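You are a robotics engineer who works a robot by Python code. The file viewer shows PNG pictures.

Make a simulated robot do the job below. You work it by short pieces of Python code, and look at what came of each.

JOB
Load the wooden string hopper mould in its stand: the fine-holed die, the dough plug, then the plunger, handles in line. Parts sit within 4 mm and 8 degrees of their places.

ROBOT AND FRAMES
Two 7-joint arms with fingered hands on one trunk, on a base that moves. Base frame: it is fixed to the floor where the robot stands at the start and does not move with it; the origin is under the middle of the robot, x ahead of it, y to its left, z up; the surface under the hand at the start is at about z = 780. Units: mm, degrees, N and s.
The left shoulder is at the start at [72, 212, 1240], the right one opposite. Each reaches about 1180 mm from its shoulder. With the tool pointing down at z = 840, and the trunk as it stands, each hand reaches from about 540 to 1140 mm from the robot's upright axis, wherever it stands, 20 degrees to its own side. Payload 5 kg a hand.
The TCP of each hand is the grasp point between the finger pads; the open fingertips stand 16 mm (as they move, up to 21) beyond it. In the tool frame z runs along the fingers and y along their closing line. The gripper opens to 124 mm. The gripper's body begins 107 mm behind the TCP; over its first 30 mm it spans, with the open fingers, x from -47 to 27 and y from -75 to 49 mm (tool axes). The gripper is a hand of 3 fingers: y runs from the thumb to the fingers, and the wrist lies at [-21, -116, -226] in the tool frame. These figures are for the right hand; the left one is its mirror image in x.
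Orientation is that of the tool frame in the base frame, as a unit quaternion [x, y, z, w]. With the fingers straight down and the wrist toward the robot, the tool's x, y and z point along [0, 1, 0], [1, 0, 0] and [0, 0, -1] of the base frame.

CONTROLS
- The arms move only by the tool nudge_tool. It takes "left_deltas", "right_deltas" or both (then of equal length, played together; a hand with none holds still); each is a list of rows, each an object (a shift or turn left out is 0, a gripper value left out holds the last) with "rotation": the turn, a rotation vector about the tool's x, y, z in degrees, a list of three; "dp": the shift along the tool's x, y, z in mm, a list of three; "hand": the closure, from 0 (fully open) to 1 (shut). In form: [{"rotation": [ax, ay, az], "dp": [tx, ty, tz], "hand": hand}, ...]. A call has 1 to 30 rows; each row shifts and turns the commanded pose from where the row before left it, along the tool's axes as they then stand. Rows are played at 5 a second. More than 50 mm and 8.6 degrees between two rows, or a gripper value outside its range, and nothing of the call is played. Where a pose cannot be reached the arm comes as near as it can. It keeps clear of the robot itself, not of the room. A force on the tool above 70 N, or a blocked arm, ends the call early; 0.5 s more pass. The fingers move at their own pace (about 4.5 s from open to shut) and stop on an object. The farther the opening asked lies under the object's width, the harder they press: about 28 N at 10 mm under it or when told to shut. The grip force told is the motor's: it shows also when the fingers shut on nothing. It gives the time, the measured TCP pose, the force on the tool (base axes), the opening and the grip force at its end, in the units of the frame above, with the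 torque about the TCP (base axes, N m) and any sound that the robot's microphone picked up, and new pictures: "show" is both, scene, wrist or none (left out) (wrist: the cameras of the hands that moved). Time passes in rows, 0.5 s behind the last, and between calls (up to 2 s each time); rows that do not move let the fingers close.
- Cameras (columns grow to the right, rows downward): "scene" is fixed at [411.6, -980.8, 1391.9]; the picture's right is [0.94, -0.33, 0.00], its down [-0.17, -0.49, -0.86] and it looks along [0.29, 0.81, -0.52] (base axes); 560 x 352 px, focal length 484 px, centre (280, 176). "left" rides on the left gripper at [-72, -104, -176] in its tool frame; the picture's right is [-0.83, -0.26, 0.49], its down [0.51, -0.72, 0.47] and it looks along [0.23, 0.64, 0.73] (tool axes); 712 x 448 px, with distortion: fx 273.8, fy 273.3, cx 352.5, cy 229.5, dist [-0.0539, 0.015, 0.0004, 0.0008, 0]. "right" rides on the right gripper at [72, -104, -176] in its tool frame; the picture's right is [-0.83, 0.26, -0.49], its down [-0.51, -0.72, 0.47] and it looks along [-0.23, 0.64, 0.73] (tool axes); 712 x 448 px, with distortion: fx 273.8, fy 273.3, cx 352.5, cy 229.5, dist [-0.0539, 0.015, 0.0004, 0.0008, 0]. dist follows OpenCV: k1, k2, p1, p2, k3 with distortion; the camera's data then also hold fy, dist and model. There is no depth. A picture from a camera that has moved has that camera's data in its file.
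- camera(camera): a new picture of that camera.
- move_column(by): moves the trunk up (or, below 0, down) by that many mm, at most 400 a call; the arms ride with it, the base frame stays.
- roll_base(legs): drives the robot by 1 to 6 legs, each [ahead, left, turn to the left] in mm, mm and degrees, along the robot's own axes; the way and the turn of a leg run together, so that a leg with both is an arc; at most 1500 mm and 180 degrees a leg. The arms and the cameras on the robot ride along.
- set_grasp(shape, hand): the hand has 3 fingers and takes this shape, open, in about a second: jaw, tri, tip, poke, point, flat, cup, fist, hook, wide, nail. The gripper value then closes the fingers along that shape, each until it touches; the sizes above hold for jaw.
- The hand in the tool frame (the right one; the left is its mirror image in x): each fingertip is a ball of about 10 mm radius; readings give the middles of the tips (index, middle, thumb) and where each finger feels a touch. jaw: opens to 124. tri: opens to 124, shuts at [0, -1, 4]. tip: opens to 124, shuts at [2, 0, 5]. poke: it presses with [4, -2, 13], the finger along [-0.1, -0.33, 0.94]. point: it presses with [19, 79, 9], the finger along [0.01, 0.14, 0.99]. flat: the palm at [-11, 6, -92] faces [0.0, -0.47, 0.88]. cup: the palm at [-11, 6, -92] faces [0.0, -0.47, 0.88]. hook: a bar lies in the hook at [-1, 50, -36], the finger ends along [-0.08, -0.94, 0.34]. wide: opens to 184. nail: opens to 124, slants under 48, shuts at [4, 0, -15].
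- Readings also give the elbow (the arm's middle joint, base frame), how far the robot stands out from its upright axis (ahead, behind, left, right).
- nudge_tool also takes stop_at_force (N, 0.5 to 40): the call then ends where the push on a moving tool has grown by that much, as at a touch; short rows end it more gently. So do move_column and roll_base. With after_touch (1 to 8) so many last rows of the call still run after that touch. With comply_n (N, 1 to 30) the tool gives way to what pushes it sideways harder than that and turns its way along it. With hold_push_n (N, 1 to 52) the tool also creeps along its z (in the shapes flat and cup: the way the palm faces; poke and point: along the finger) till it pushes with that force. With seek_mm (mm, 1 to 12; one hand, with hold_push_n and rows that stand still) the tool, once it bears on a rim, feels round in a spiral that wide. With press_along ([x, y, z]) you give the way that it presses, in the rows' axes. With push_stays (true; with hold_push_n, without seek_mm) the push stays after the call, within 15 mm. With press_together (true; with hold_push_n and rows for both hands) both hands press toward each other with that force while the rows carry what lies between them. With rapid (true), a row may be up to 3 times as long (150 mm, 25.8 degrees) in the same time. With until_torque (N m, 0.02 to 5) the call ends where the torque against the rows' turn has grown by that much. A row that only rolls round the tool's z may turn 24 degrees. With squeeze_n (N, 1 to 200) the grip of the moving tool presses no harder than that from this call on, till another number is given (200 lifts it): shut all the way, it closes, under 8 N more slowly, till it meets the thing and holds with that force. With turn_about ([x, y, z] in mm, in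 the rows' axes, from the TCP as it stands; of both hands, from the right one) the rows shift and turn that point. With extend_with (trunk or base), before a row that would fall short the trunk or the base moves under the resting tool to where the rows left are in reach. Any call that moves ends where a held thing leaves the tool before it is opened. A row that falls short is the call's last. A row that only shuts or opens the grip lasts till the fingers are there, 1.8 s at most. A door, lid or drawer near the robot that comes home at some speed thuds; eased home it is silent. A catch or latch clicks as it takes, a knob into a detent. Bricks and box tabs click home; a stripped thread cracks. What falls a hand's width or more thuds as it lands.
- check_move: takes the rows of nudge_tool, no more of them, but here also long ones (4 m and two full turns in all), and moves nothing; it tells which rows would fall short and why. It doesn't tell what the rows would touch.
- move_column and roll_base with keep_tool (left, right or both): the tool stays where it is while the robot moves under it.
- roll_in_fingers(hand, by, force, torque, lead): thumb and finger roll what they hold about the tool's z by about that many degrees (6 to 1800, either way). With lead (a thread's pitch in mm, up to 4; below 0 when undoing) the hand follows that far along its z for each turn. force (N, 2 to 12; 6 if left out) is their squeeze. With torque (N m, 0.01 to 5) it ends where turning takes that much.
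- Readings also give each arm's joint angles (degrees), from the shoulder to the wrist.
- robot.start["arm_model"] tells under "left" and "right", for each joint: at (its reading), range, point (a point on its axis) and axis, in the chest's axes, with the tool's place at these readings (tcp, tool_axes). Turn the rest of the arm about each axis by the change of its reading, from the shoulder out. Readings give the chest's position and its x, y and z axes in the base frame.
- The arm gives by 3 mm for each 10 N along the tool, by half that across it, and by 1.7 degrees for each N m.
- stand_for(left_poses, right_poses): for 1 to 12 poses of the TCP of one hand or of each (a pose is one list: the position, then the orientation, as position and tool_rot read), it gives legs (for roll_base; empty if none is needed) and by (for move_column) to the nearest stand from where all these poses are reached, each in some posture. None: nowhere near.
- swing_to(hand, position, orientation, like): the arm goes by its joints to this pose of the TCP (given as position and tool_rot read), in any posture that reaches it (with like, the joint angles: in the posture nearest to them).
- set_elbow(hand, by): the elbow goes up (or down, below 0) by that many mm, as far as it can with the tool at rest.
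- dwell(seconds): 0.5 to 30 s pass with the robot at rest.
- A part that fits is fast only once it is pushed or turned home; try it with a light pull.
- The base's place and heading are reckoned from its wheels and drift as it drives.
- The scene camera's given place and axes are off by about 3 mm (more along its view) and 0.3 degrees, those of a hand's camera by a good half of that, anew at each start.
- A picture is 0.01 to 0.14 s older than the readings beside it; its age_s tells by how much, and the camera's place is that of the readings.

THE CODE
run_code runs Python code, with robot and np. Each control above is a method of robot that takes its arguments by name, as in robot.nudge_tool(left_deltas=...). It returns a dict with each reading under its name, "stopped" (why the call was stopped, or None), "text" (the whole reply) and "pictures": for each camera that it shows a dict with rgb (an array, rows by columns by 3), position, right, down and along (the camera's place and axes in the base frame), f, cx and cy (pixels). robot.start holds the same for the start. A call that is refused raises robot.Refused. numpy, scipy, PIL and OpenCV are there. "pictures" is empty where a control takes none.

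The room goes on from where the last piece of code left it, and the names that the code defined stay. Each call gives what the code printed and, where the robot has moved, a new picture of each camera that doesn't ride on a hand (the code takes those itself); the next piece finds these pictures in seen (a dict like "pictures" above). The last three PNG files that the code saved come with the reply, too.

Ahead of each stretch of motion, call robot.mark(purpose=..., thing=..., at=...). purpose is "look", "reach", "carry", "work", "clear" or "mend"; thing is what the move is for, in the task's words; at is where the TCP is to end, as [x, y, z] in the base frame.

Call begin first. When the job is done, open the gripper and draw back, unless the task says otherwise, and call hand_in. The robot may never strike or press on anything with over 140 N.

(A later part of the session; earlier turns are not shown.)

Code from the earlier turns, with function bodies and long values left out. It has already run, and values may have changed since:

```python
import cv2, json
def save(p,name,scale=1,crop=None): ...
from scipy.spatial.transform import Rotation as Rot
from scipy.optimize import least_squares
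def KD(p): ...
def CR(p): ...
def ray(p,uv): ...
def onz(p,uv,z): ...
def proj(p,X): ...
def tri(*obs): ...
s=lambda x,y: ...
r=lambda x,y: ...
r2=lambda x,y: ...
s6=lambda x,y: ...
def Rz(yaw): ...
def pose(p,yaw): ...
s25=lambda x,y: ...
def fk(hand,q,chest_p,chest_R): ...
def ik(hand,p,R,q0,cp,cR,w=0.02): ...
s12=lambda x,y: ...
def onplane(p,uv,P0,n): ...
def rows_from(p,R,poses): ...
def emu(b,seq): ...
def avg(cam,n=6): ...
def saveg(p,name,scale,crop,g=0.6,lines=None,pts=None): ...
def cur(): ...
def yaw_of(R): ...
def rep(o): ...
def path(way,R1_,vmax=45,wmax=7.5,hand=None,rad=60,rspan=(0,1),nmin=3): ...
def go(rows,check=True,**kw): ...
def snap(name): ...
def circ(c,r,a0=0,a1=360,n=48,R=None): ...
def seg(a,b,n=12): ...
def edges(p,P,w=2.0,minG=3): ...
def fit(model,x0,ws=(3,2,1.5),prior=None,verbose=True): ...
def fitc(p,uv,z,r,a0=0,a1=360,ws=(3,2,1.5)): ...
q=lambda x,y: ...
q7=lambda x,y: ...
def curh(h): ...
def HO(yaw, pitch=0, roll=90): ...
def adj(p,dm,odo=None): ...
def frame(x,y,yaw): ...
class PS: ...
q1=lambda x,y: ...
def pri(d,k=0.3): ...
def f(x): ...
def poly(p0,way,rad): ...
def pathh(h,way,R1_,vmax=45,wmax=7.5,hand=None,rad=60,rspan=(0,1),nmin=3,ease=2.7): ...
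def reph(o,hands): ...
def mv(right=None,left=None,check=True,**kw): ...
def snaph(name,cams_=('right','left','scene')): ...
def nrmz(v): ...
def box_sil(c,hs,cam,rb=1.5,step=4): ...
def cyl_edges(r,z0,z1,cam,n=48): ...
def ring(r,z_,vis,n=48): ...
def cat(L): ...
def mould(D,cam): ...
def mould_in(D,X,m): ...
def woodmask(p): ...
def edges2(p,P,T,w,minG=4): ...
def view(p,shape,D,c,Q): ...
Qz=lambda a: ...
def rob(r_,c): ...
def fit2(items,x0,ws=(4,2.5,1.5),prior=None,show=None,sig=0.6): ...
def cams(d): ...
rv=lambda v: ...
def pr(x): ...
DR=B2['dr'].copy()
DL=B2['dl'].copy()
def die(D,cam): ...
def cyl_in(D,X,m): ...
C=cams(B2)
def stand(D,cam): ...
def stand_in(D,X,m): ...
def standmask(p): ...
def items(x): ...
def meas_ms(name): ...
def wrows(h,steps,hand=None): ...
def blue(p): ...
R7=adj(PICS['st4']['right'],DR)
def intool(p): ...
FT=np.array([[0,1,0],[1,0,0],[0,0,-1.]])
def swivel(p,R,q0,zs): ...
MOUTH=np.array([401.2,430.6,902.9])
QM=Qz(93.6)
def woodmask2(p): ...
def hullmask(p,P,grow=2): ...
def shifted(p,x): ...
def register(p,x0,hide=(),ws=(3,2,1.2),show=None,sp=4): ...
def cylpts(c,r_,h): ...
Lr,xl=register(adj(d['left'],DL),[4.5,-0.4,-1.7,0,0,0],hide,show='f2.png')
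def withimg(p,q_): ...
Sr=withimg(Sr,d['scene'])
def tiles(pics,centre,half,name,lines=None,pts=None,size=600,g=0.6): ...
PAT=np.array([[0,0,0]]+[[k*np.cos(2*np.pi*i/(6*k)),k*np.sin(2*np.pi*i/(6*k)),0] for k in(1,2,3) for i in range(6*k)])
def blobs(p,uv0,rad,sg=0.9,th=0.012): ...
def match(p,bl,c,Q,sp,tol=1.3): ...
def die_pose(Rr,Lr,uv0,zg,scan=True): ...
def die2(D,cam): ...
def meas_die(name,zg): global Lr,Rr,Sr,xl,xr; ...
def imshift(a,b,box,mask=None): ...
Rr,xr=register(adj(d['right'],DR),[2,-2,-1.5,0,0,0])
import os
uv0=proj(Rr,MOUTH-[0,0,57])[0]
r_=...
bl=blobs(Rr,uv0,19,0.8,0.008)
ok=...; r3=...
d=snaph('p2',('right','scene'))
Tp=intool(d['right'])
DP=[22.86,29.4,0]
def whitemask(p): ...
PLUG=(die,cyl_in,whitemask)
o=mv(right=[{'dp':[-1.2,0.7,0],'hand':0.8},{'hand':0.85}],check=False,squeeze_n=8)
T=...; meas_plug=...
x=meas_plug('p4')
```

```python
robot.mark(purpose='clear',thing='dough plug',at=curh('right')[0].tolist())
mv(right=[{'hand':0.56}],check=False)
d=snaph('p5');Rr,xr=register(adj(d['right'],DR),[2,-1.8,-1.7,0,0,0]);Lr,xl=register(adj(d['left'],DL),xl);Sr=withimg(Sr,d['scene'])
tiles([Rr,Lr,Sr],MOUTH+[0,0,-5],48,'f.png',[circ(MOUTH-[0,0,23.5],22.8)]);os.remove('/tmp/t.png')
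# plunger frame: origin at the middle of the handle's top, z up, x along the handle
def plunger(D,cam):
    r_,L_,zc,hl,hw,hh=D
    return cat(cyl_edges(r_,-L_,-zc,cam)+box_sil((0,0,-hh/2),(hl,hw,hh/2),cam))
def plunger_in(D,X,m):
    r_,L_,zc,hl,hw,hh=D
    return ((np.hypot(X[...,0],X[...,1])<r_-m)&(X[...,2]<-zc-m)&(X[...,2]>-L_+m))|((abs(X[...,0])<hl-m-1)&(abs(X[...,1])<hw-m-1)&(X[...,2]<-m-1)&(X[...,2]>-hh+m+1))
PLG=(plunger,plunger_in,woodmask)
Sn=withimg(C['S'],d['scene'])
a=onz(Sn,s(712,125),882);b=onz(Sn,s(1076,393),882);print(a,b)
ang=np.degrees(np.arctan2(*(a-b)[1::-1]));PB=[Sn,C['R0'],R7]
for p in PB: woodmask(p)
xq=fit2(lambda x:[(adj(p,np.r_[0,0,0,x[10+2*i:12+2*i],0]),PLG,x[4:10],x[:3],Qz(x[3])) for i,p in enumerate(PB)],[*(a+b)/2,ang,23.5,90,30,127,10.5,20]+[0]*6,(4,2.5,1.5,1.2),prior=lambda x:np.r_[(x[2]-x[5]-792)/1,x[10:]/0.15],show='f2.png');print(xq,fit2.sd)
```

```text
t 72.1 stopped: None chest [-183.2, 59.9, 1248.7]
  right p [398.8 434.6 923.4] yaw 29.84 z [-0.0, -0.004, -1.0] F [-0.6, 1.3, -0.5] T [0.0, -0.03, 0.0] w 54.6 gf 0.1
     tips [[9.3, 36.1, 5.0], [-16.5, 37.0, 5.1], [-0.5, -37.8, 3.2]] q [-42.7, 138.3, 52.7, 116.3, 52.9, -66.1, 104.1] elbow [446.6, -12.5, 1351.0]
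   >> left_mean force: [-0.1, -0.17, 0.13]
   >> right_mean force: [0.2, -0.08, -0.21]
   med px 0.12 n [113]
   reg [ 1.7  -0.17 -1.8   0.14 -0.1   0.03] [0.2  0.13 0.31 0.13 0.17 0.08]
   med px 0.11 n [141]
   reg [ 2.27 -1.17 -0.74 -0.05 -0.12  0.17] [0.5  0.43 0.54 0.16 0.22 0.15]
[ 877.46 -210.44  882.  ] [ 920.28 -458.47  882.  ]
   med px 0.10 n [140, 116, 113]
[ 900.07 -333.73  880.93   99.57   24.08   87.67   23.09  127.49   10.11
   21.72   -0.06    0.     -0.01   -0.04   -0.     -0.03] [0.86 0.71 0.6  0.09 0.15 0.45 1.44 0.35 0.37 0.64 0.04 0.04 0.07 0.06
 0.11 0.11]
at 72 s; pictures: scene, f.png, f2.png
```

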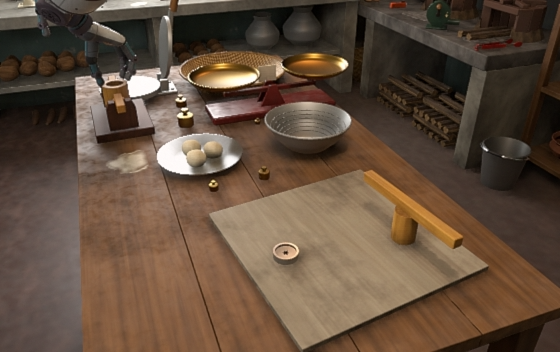

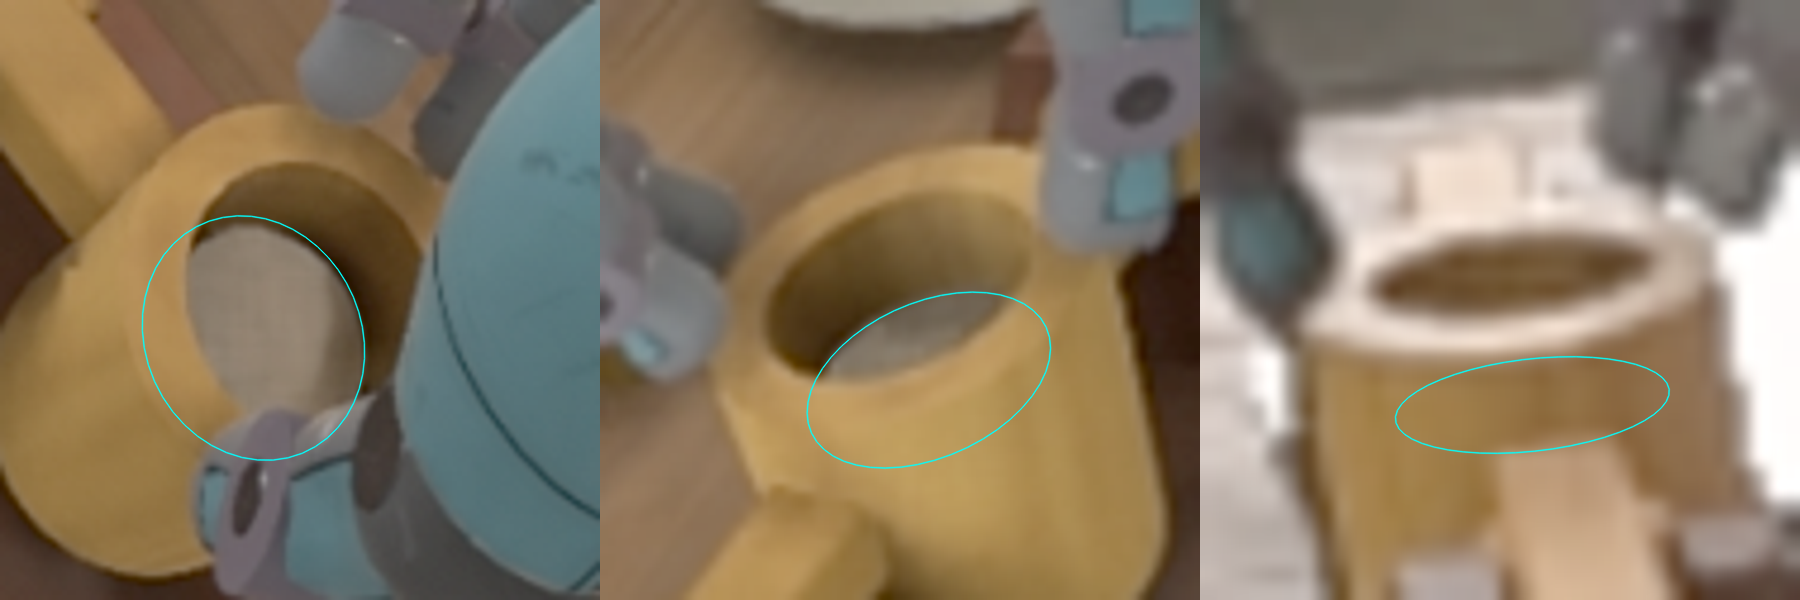

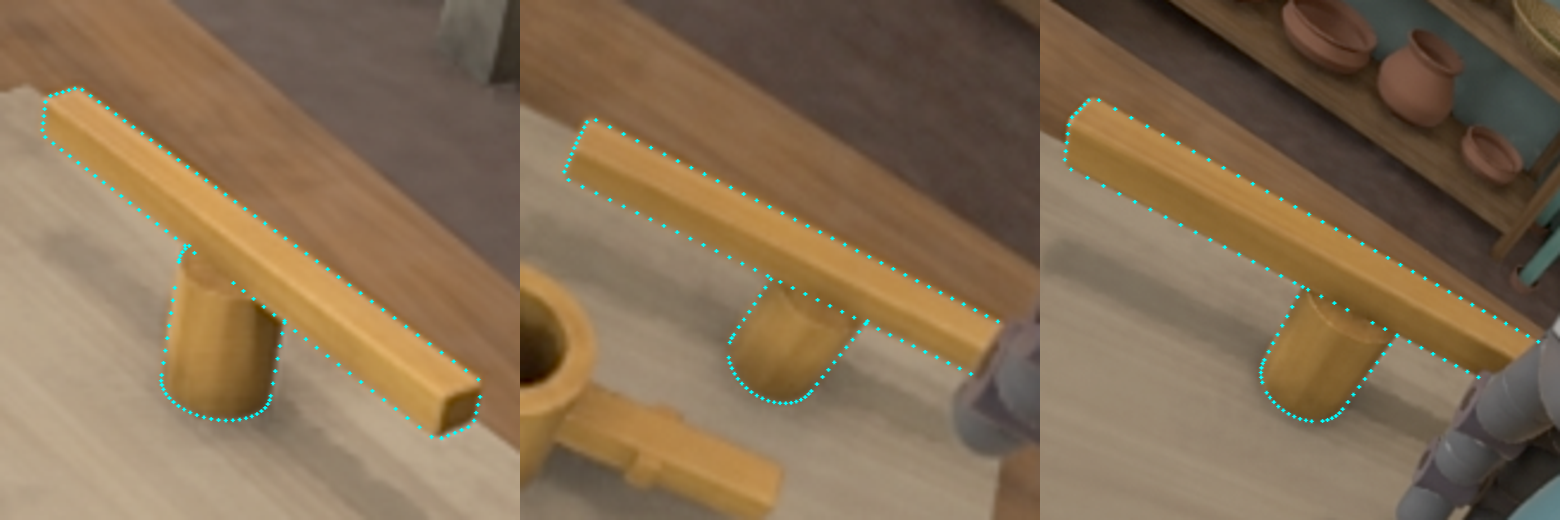

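```python
DQ=xq[4:10].copy();yq=xq[3]-90
TG=np.r_[xq[:2],876.5]-Rz(yq)@np.array([-2,0,0]);T=TG+[0,0,50];p0,Q0=curh('right')
print(robot.check_move(right_deltas=rows_from(p0,Q0,[(p0+[0,0,70],Q0),(T,Rz(yq)),(TG,Rz(yq)),(TG+[0,0,150],Rz(yq)),((399,434,1030),Rz(3.6)),((399,434,960),Rz(3.6))]))['text'])
rows=pathh('right',[p0+[0,0,75],T+[0,0,55],T],Rz(yq),vmax=47,rad=70,rspan=(0.05,0.95),hand=0.63,ease=3.2);print(len(rows))
for r_ in rows[:3]: r_['hand']=0.56
robot.mark(purpose='reach',thing='plunger',at=TG.tolist())
mv(right=rows)
d=snaph('q1',('right','scene'));Rp=adj(d['right'],DR);woodmask(Rp);save(d['right'],'r.png',2)
x1=fit2(lambda x:[(Rp,PLG,DQ,x[:3],Qz(x[3]))],xq[:4],(4,2.5,1.2),prior=lambda x:[(x[2]-xq[2])/1],show='f.png');print(x1,fit2.sd)
```

```text
every row is in reach
right fingertips at the last pose, as now bent (base frame): [[435.0, 444.0, 954.0], [438.0, 419.0, 954.0], [362.0, 430.0, 956.0]]
25
t 77.4 stopped: None chest [-182.9, 60.1, 1249.4]
  right p [ 902.1 -329.1  925.8] yaw 9.82 z [-0.0, 0.006, -1.0] F [-0.7, 0.3, -0.2] T [-0.01, 0.04, -0.02] w 46.2 gf 0.0
     tips [[9.1, 31.8, 5.0], [-14.9, 31.7, 4.1], [-0.1, -34.0, 1.5]] q [-19.1, 89.8, 31.6, 49.2, 104.2, -42.0, -7.1] elbow [353.5, -375.0, 1229.3]
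   med px 0.26 n [113]
[ 899.51 -335.48  880.62   99.52] [0.15 0.13 0.34 0.07]
at 77 s; pictures: scene, r.png, f.png
```

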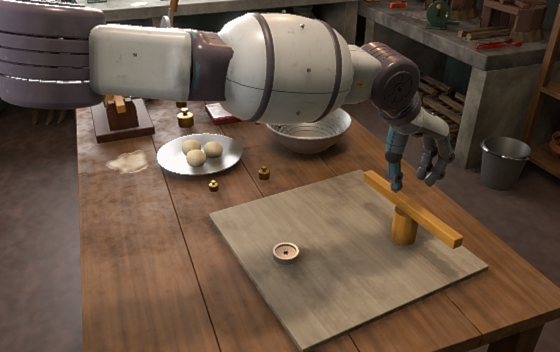

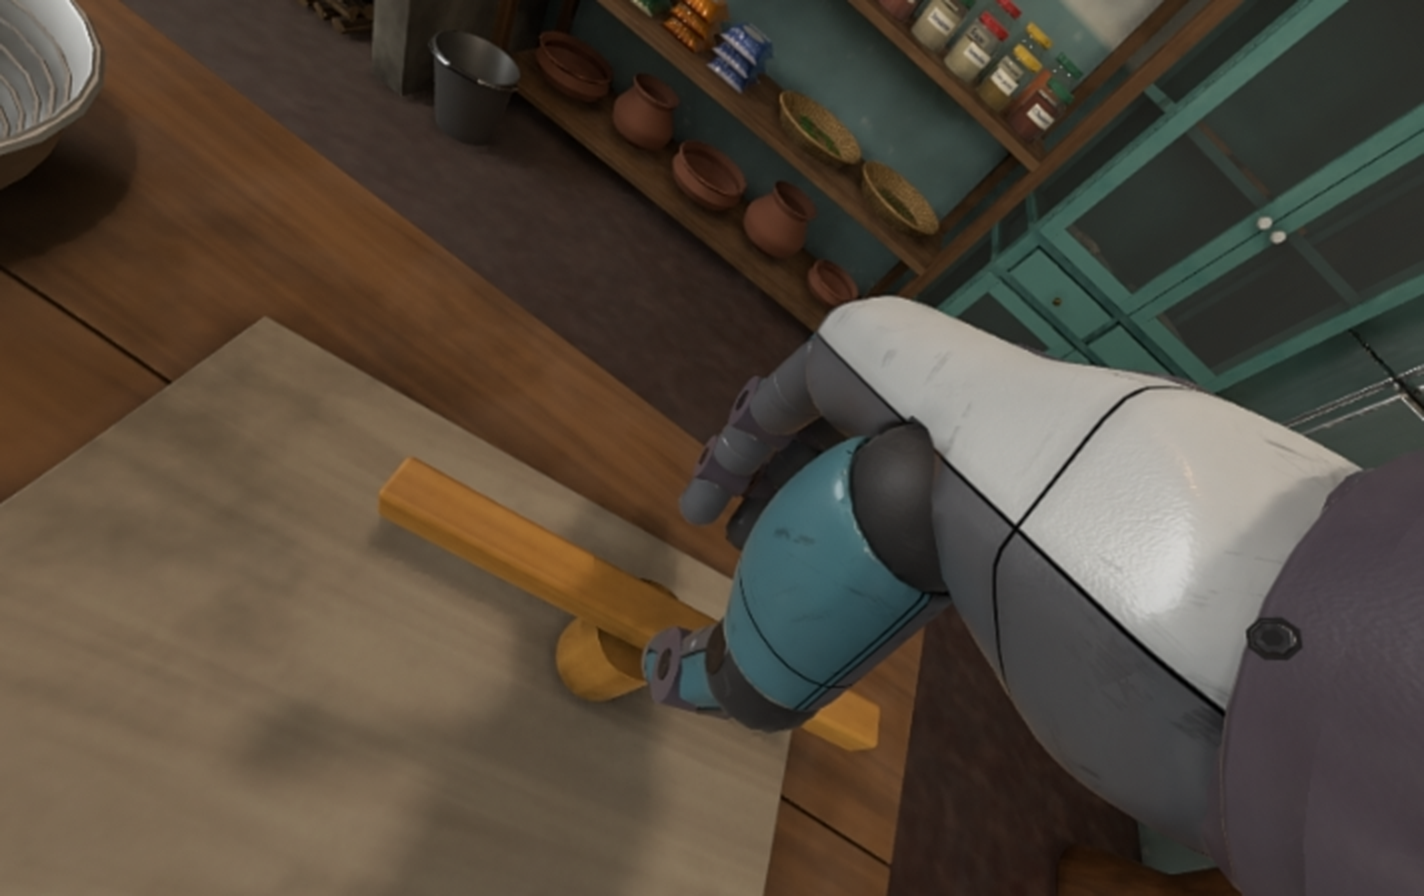

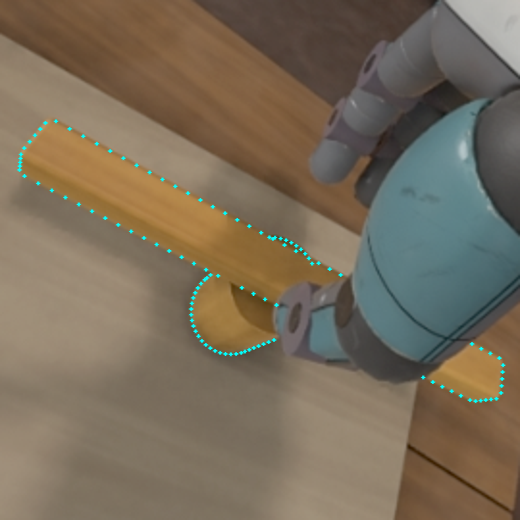

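```python
PB=[Sn,C['R0'],R7,Rp]
xq2=fit2(lambda x:[(adj(p,np.r_[0,0,x[18+i],x[10+2*i:12+2*i],0]),PLG,x[4:10],x[:3],Qz(x[3])) for i,p in enumerate(PB)],[*xq[:6],27,*xq[7:10]]+[0]*12,(2.5,1.5,1.2),prior=lambda x:np.r_[(x[2]-x[5]-792)/1,x[10:18]/0.2,x[18:]/0.8]);print(xq2[:10]);DQ=xq2[4:10].copy()
TG=np.array([899.7,-334.6,876.5])-Rz(9.55)@np.array([-1.5,0,0])
mv(right=pathh('right',[TG],Rz(9.55),vmax=20,hand=0.74))
d=snaph('q2',('right','scene'));Tp=intool(d['right']);woodmask(Tp)
FQ=np.diag([1,-1,-1.])
XQ=fit2(lambda x:[(Tp,PLG,DQ,x[:3],FQ@rv(x[3:]))],[-1.5,0,-4.4,0,0,0],(4,2.5,1.2),show='f.png');print(XQ,fit2.sd)
saveg(d['scene'],'s.png',8,(350,150,470,260),0.7)
```

```text
med px 0.10 n [136, 117, 112, 114]
[ 899.63 -334.52  880.47   99.56   24.06   87.1    21.48  127.14   10.63
   20.88]
t 78.7 stopped: None chest [-183.0, 59.9, 1249.5]
  right p [ 898.4 -334.4  876. ] yaw 9.49 z [0.006, -0.002, -1.0] F [-0.4, 0.6, -0.5] T [-0.03, -0.01, -0.04] w 34.4 gf 0.0
     tips [[9.2, 26.2, 5.2], [-14.4, 26.6, 3.5], [-0.3, -26.9, 2.8]] q [-26.3, 92.5, 25.3, 48.0, 117.6, -33.7, -10.8] elbow [364.9, -363.6, 1235.8]
   med px 0.11 n [105]
[-0.14  1.   -5.67 -0.02 -0.4   0.26] [0.47 0.33 0.5  0.2  0.39 0.23]
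at 79 s; pictures: scene, f.png, s.png
```

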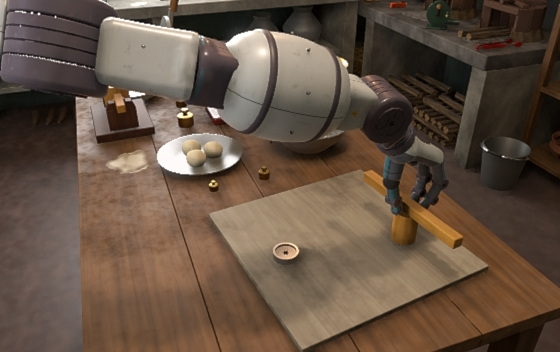

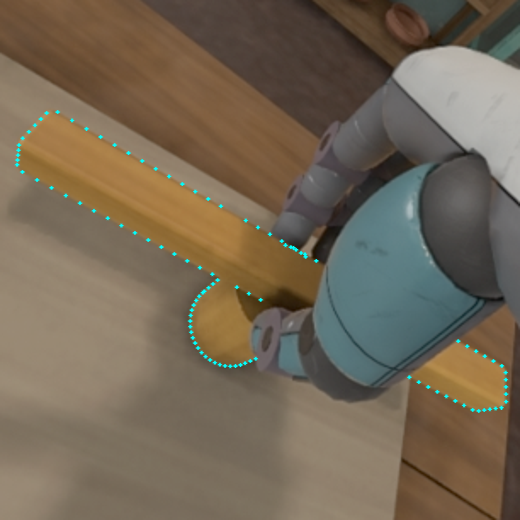

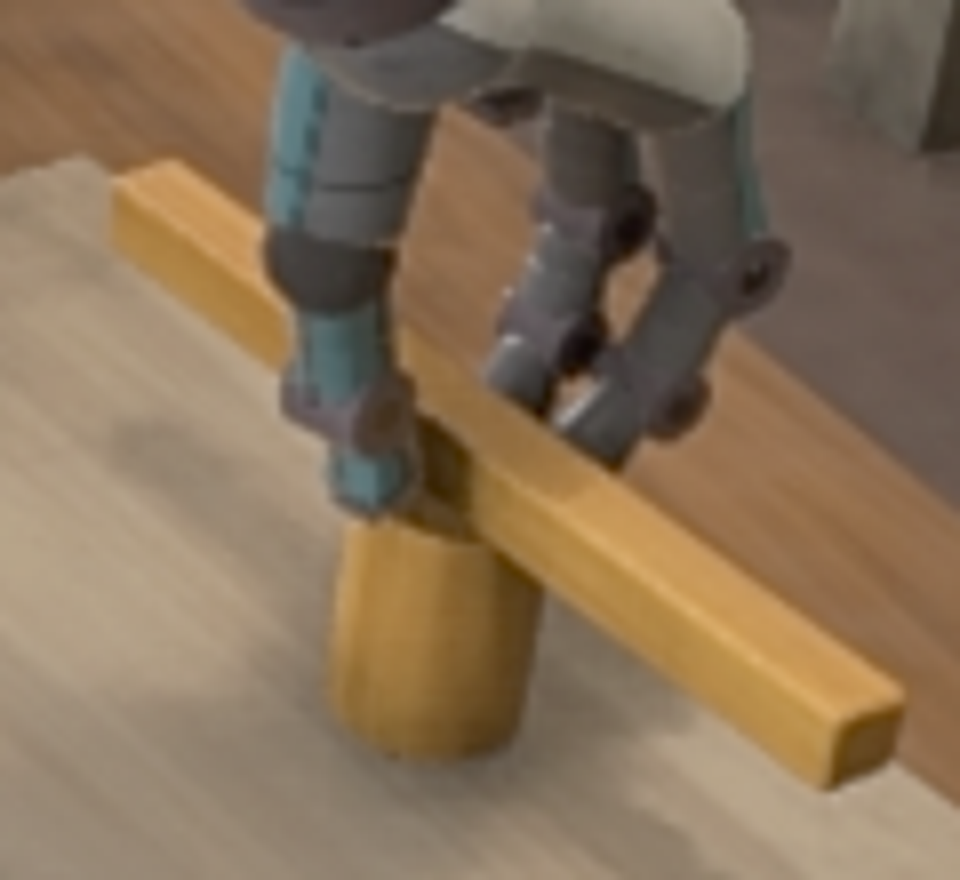

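```python
o=mv(right=[{'dp':[0.6,0.8,-0.8],'hand':1.0},{'hand':1.0}],check=False,squeeze_n=16)
d=snaph('q3',('right','scene'));Tp=intool(d['right']);woodmask(Tp)
XQ=fit2(lambda x:[(Tp,PLG,DQ,x[:3],FQ@rv(x[3:]))],XQ,(4,2.5,1.2),show='f.png');print(XQ,fit2.sd)
saveg(d['scene'],'s.png',8,(350,150,470,260),0.7)
```

```text
t 79.6 stopped: None chest [-183.2, 59.9, 1249.5]
  right p [ 900.2 -334.2  877.3] yaw 9.49 z [0.006, -0.002, -1.0] F [1.3, 0.7, 1.6] T [0.01, 0.03, -0.03] w 18.6 gf 8.8
     tips [[7.8, 19.6, 4.9], [-15.1, 20.3, 4.6], [-0.3, -20.0, 5.2]] q [-26.9, 93.0, 25.1, 47.7, 118.8, -33.5, -11.3] elbow [369.6, -362.6, 1236.3]
   >> right_touch: [[9.5, 10.6, 5.7], [-14.9, 11.3, 4.8], [-0.6, -13.5, 6.4]]
   med px 0.10 n [108]
[-1.22 -0.68 -5.39  0.04 -0.56  0.3 ] [0.44 0.31 0.48 0.19 0.37 0.21]
at 80 s; pictures: scene, f.png, s.png
```

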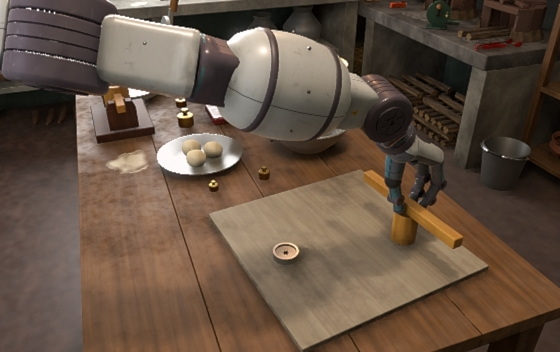

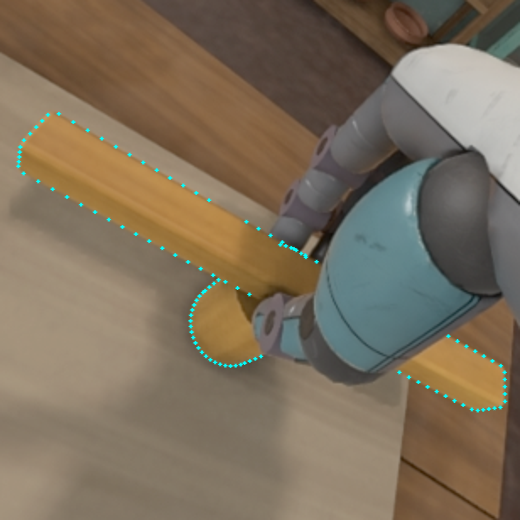

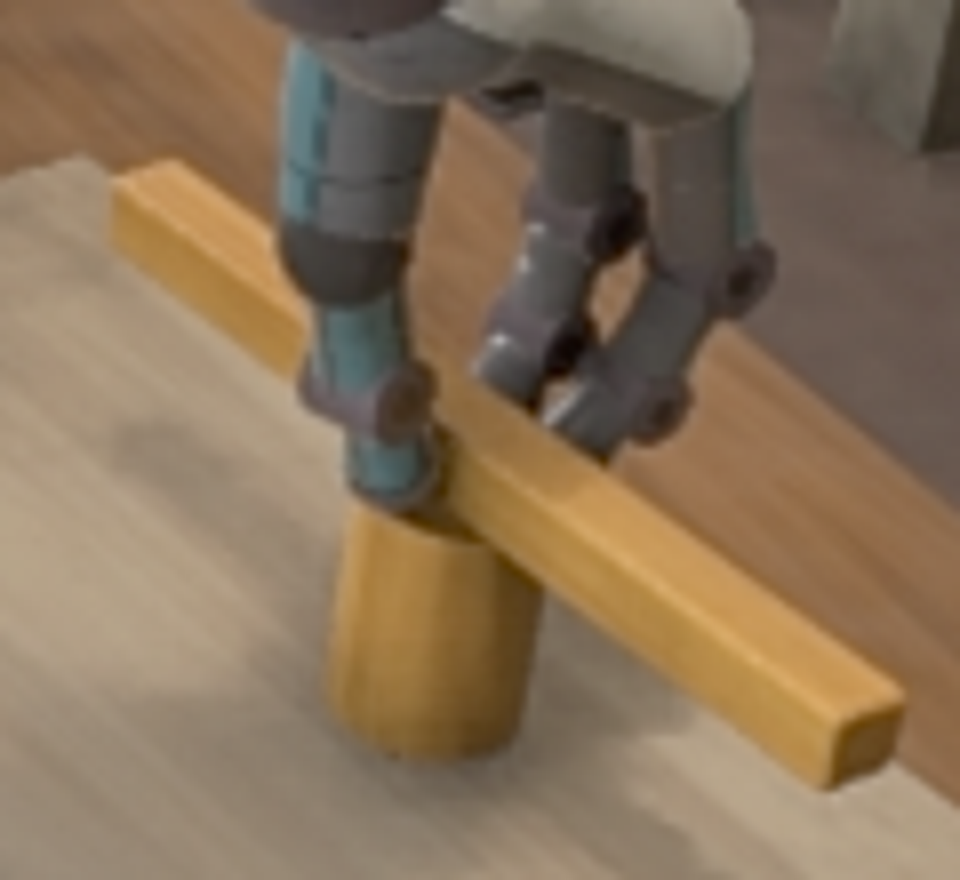

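```python
o=robot.dwell(seconds=0.5);reph(o,['right'])
d=snaph('q4',('right',));Tp=intool(d['right']);woodmask(Tp)
XQ=fit2(lambda x:[(Tp,PLG,DQ,x[:3],FQ@rv(x[3:]))],XQ,(4,2.5,1.2));print(XQ)
```

```text
t 80.1 stopped: None chest [-183.1, 59.9, 1249.5]
  right p [ 899.9 -334.4  876.9] yaw 9.49 z [0.003, -0.003, -1.0] F [-0.5, -0.4, 0.6] T [0.04, -0.03, 0.05] w 19.5 gf 16.1
     tips [[8.8, 18.8, 5.4], [-15.5, 19.8, 4.0], [0.1, -17.8, 3.6]] q [-26.9, 92.9, 25.1, 47.7, 118.7, -33.6, -11.3] elbow [369.6, -362.6, 1236.3]
   >> left_mean force: [0.04, -0.01, 0.27]
   >> right_mean force: [-0.39, -0.1, 0.27]
   >> right_touch: [[8.9, 13.1, 4.4], [-14.8, 11.7, 4.0], [1.4, -12.2, 4.7]]
   med px 0.11 n [108]
[-1.01  0.02 -5.52  0.08 -0.46  0.05]
at 80 s; pictures: scene
```

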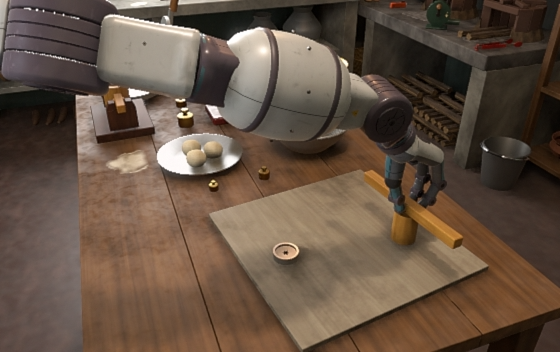

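```python
T=np.array([399.6,432.6,998.]);p0,_=curh('right')
rows=pathh('right',[p0+[0,0,150],T+[0,0,40],T],Rz(3.6),vmax=46,rad=85,rspan=(0.1,0.9),ease=3.9);print(len(rows))
rows=(rows+[{},{}])[:30]
robot.mark(purpose='carry',thing='plunger',at=T.tolist())
mv(right=rows)
def meas_plg(name):
    global Rr,Lr,Sr,xr,xl,XQ
    d=snaph(name);pR,QR=curh('right');c=pR+QR@XQ[:3]+[2,-1.3,-1.7];Q=QR@FQ@rv(XQ[3:])
    hb=np.array([[a,b,z_] for a in(-129,129) for b in(-12,12) for z_ in(1,-22)])@Q.T+c
    hide=[cylpts([0,0,-20],25,68)@Q.T+c,hb]
    Rr,xr=register(adj(d['right'],DR),[2,-1.3,-1.7,0,0,0],hide,show='f3.png');Lr,xl=register(adj(d['left'],DL),xl,hide);Sr=withimg(Sr,d['scene'])
    def inside(D,X,m): return plunger_in(D,X,m)|((X[...,2]+c[2]<MOUTH[2]+0.5)&(np.hypot(X[...,0],X[...,1])<36))
    x0=np.r_[c-MOUTH,Rot.from_matrix(Q@QM.T).as_rotvec(degrees=True)]
    x=fit2(lambda x:[(p,(plunger,inside,woodmask2),DQ,MOUTH+x[:3],rv(x[3:])@QM) for p in(Rr,Lr,Sr)],x0,(3,2,1.2),show='f2.png')
    print('plunger top - mouth',x,fit2.sd,'bottom',x[:3]-rv(x[3:])[:,2]*DQ[1])
    tiles([Rr,Lr,Sr],MOUTH+[0,0,25],70,'f.png');os.remove('/tmp/t.png');return x
x=meas_plg('q5')
```

```text
27
t 86.2 stopped: None chest [-182.8, 60.0, 1249.8]
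  right p [397.9 431.5 997.3] yaw 3.49 z [0.0, 0.0, -1.0] F [-0.6, -0.7, -0.3] T [0.0, 0.01, -0.02] w 18.6 gf 16.2
     tips [[7.1, 17.9, 4.3], [-16.7, 19.1, 4.7], [0.1, -17.8, 3.6]] q [-40.5, 142.0, 59.8, 114.1, 66.5, -85.9, 120.6] elbow [437.2, 17.6, 1375.4]
   >> left_mean force: [0.14, -0.34, 0.15]
   >> right_mean force: [-0.12, 0.08, -1.77]
   >> right_touch: [[8.2, 12.0, 5.4], [-15.5, 11.1, 3.9], [-0.7, -11.4, 3.7]]
   med px 0.15 n [79]
   reg [ 0.   -0.24 -2.95 -0.11 -0.12  0.18] [0.23 0.22 0.54 0.19 0.22 0.11]
   med px 0.11 n [108]
   reg [ 2.01 -0.9  -0.64 -0.06 -0.08  0.19] [0.56 0.45 0.66 0.17 0.23 0.15]
   med px 0.19 n [110, 106, 91]
plunger top - mouth [-2.38 -1.08 96.57  0.54 -0.22 -0.24] [0.12 0.14 0.14 0.09 0.14 0.07] bottom [-2.05 -0.26  9.48]
at 86 s; pictures: scene, f3.png, f2.png, f.png
```

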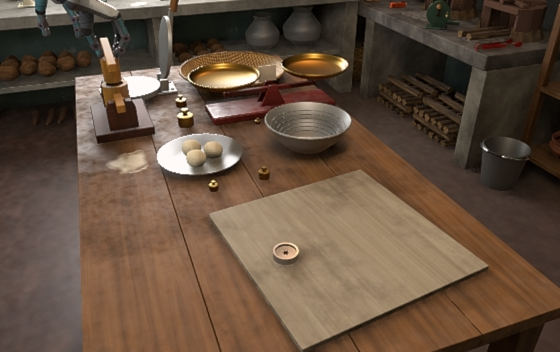

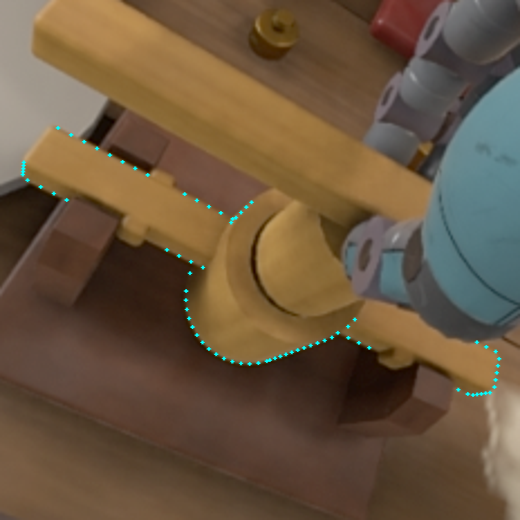

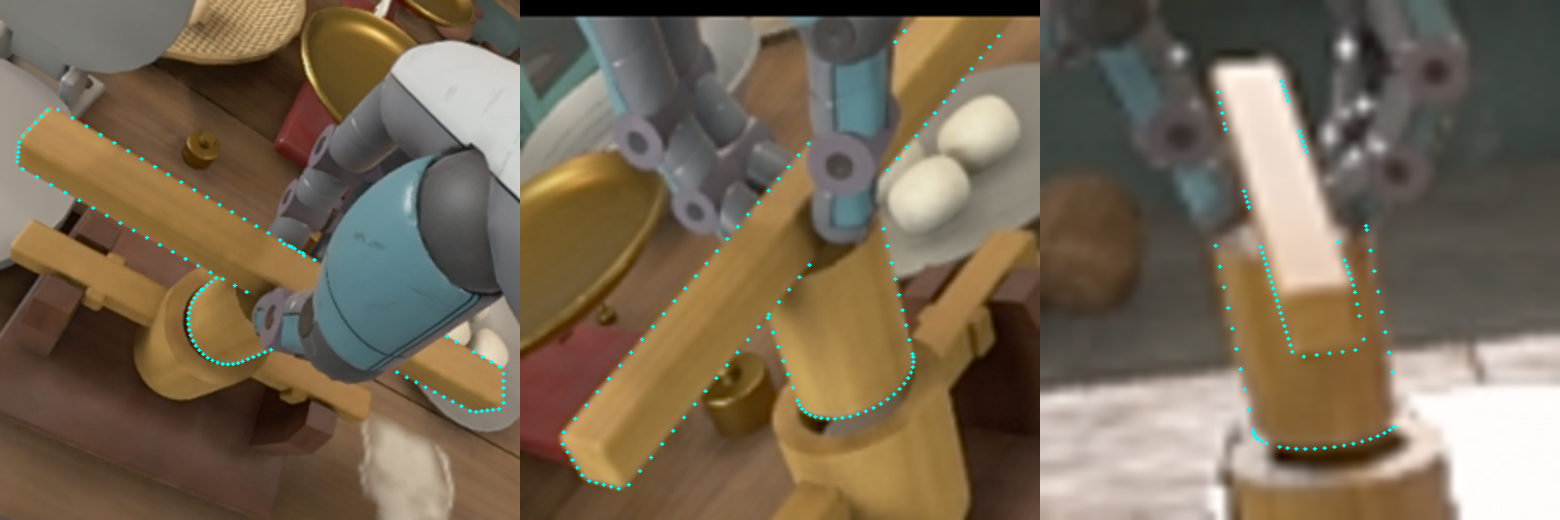

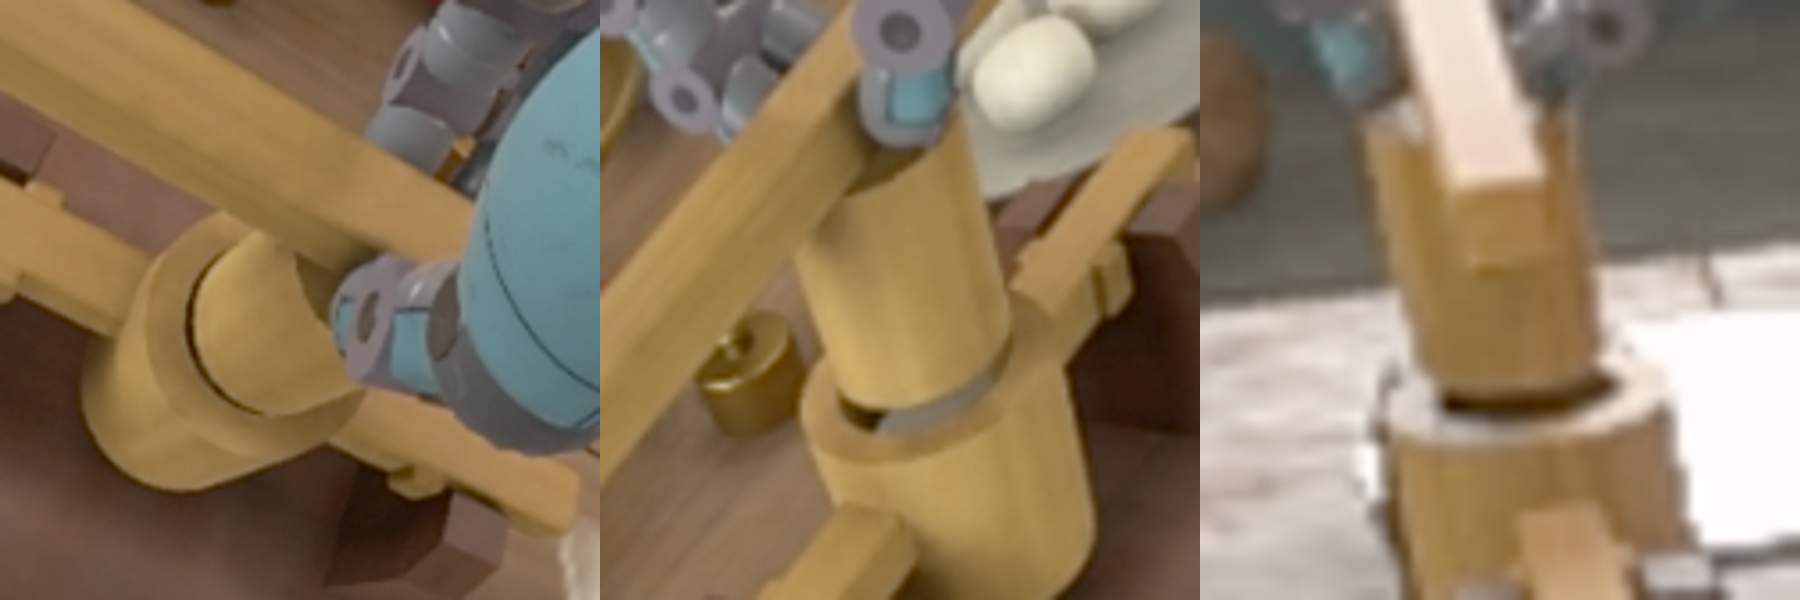

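```python
robot.mark(purpose='carry',thing='plunger',at=[400,432,964])
mv(right=wrows('right',[(1.5,0.2,-2.5),(0.55,0.1,-3),(0,0,-2),(0,0,0),(0,0,0)]))
x=meas_plg('q6')
```

```text
t 87.2 stopped: None chest [-182.9, 60.0, 1249.8]
  right p [401.8 431.2 988.8] yaw 3.49 z [0.0, 0.0, -1.0] F [-0.1, -0.2, -1.4] T [0.0, 0.03, 0.0] w 18.7 gf 16.1
     tips [[7.1, 17.9, 4.3], [-14.8, 18.6, 3.5], [0.1, -17.8, 3.6]] q [-41.0, 141.9, 59.3, 113.9, 65.8, -85.3, 120.7] elbow [436.2, 17.3, 1370.6]
   >> left_mean force: [-0.4, 0.11, -0.16]
   >> right_mean force: [-0.42, 0.42, -1.8]
   >> right_touch: [[8.2, 11.9, 5.0], [-15.3, 11.6, 4.1], [0.2, -11.5, 4.2]]
   med px 0.16 n [88]
   reg [ 0.27 -3.36 -2.43 -0.1  -0.14 -0.04] [0.22 0.18 0.51 0.17 0.21 0.1 ]
   med px 0.10 n [91]
   reg [ 1.91 -1.08 -0.46 -0.04 -0.13  0.17] [0.57 0.45 0.69 0.18 0.26 0.16]
   med px 0.20 n [107, 102, 72]
plunger top - mouth [ 0.77 -1.87 89.1  -0.1  -0.49  0.03] [0.13 0.15 0.16 0.1  0.14 0.07] bottom [ 1.52 -2.02  2.  ]
at 87 s; pictures: scene, f3.png, f2.png, f.png
```

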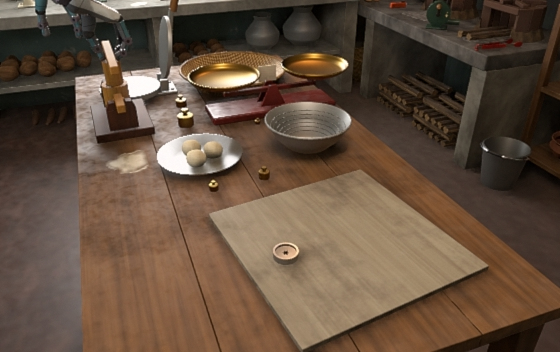

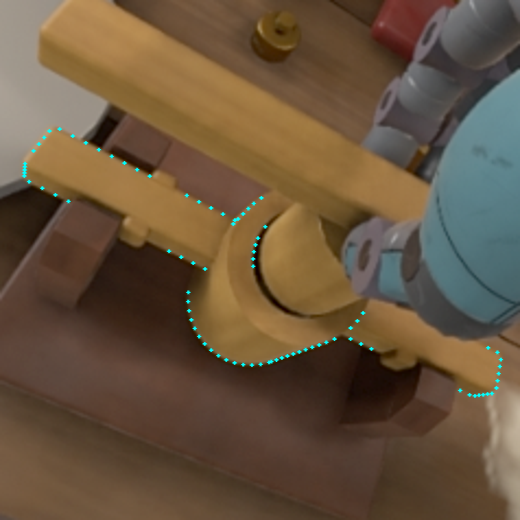

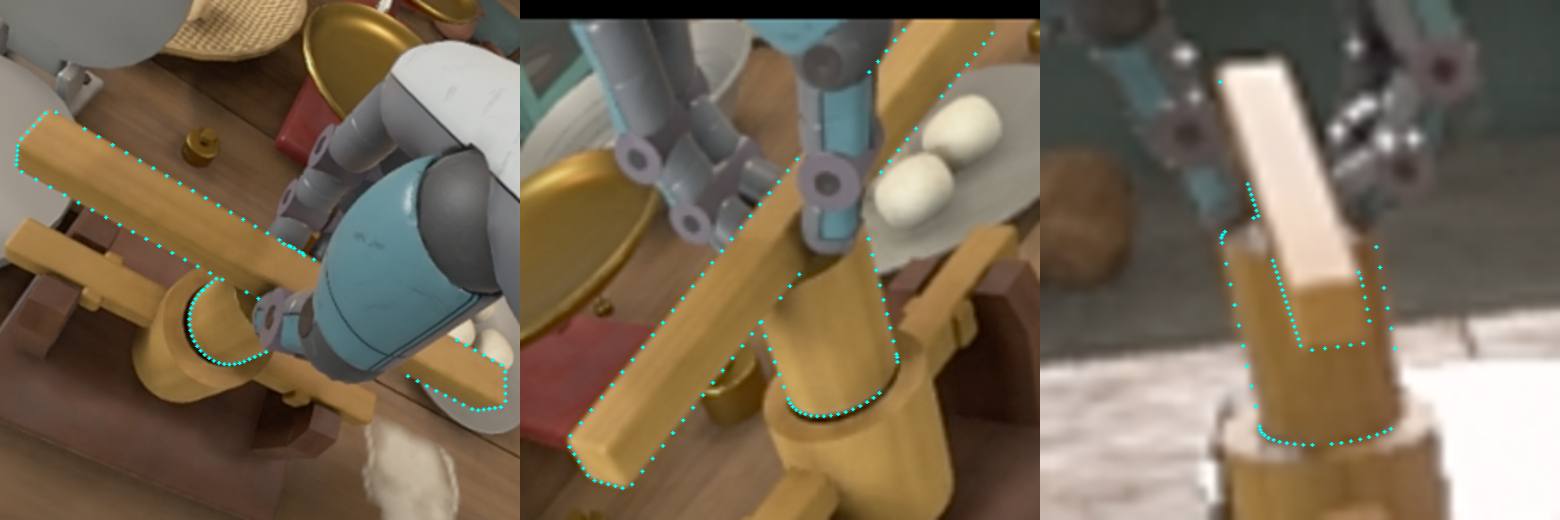

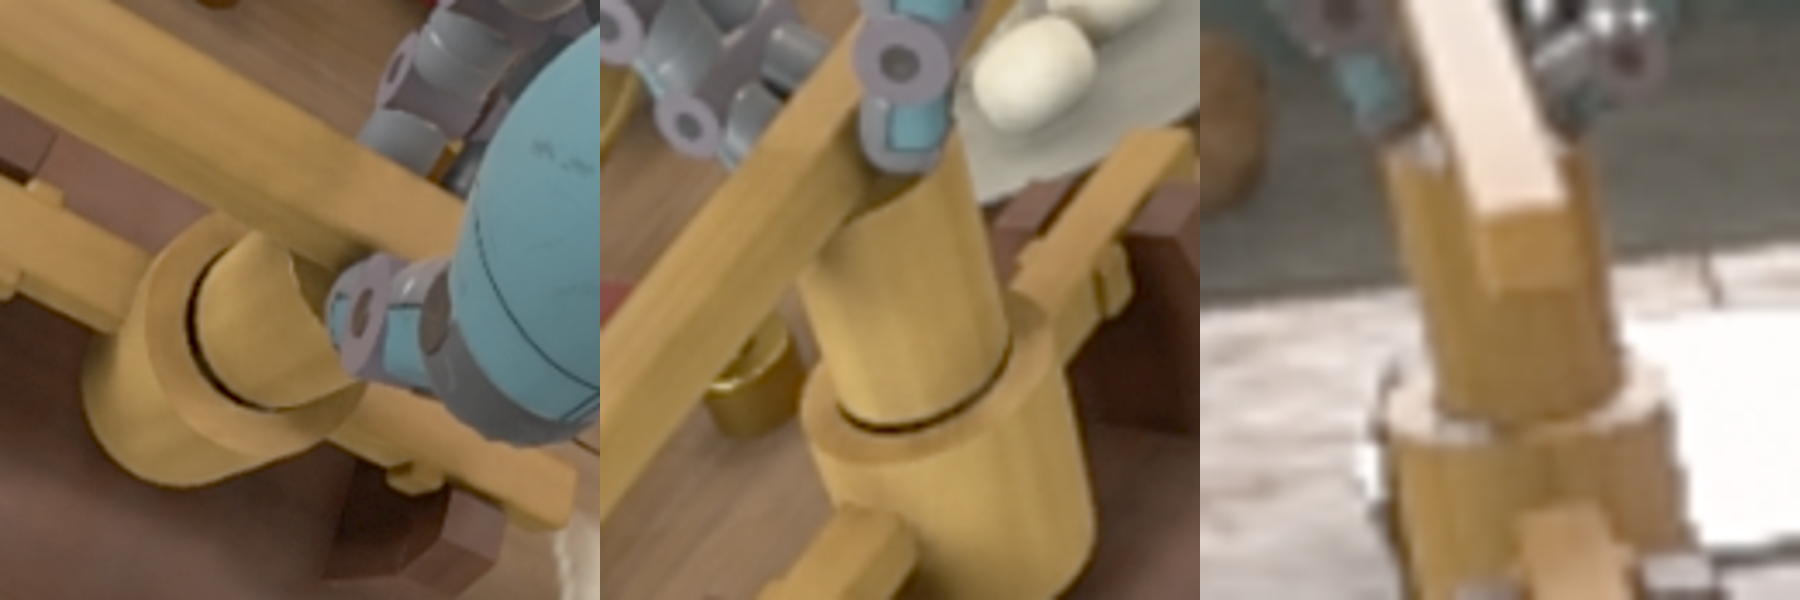

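```python
mv(right=wrows('right',[(-0.7,0.9,-0.2),(-0.6,0.85,-0.2),(0,0,0),(0,0,0),(0,0,0)]))
x=meas_plg('q7')
```

```text
t 88.3 stopped: None chest [-182.9, 59.9, 1249.8]
  right p [401.  431.9 989.6] yaw 3.49 z [0.0, 0.0, -1.0] F [-0.1, 0.2, -2.2] T [-0.02, -0.02, 0.0] w 18.7 gf 16.6
     tips [[7.1, 17.9, 4.3], [-14.8, 18.6, 3.5], [0.1, -17.8, 3.6]] q [-41.0, 142.1, 59.4, 113.7, 65.9, -85.3, 120.7] elbow [435.2, 16.8, 1370.0]
   >> left_mean force: [0.11, 0.04, 0.1]
   >> right_mean force: [-0.08, 0.01, -1.57]
   >> right_touch: [[8.0, 11.9, 4.3], [-15.1, 11.3, 4.1], [-0.3, -10.7, 3.4]]
   med px 0.17 n [83]
   reg [ 1.97 -2.77 -2.06 -0.1  -0.12  0.04] [0.22 0.2  0.53 0.18 0.21 0.1 ]
   med px 0.11 n [90]
   reg [ 2.07 -1.16 -0.53 -0.02 -0.13  0.18] [0.58 0.45 0.7  0.18 0.26 0.16]
   med px 0.19 n [110, 103, 83]
plunger top - mouth [ 0.31 -0.85 89.25  0.01 -0.52  0.11] [0.13 0.14 0.15 0.1  0.14 0.07] bottom [ 1.11 -0.84  2.15]
at 88 s; pictures: scene, f3.png, f2.png, f.png
```

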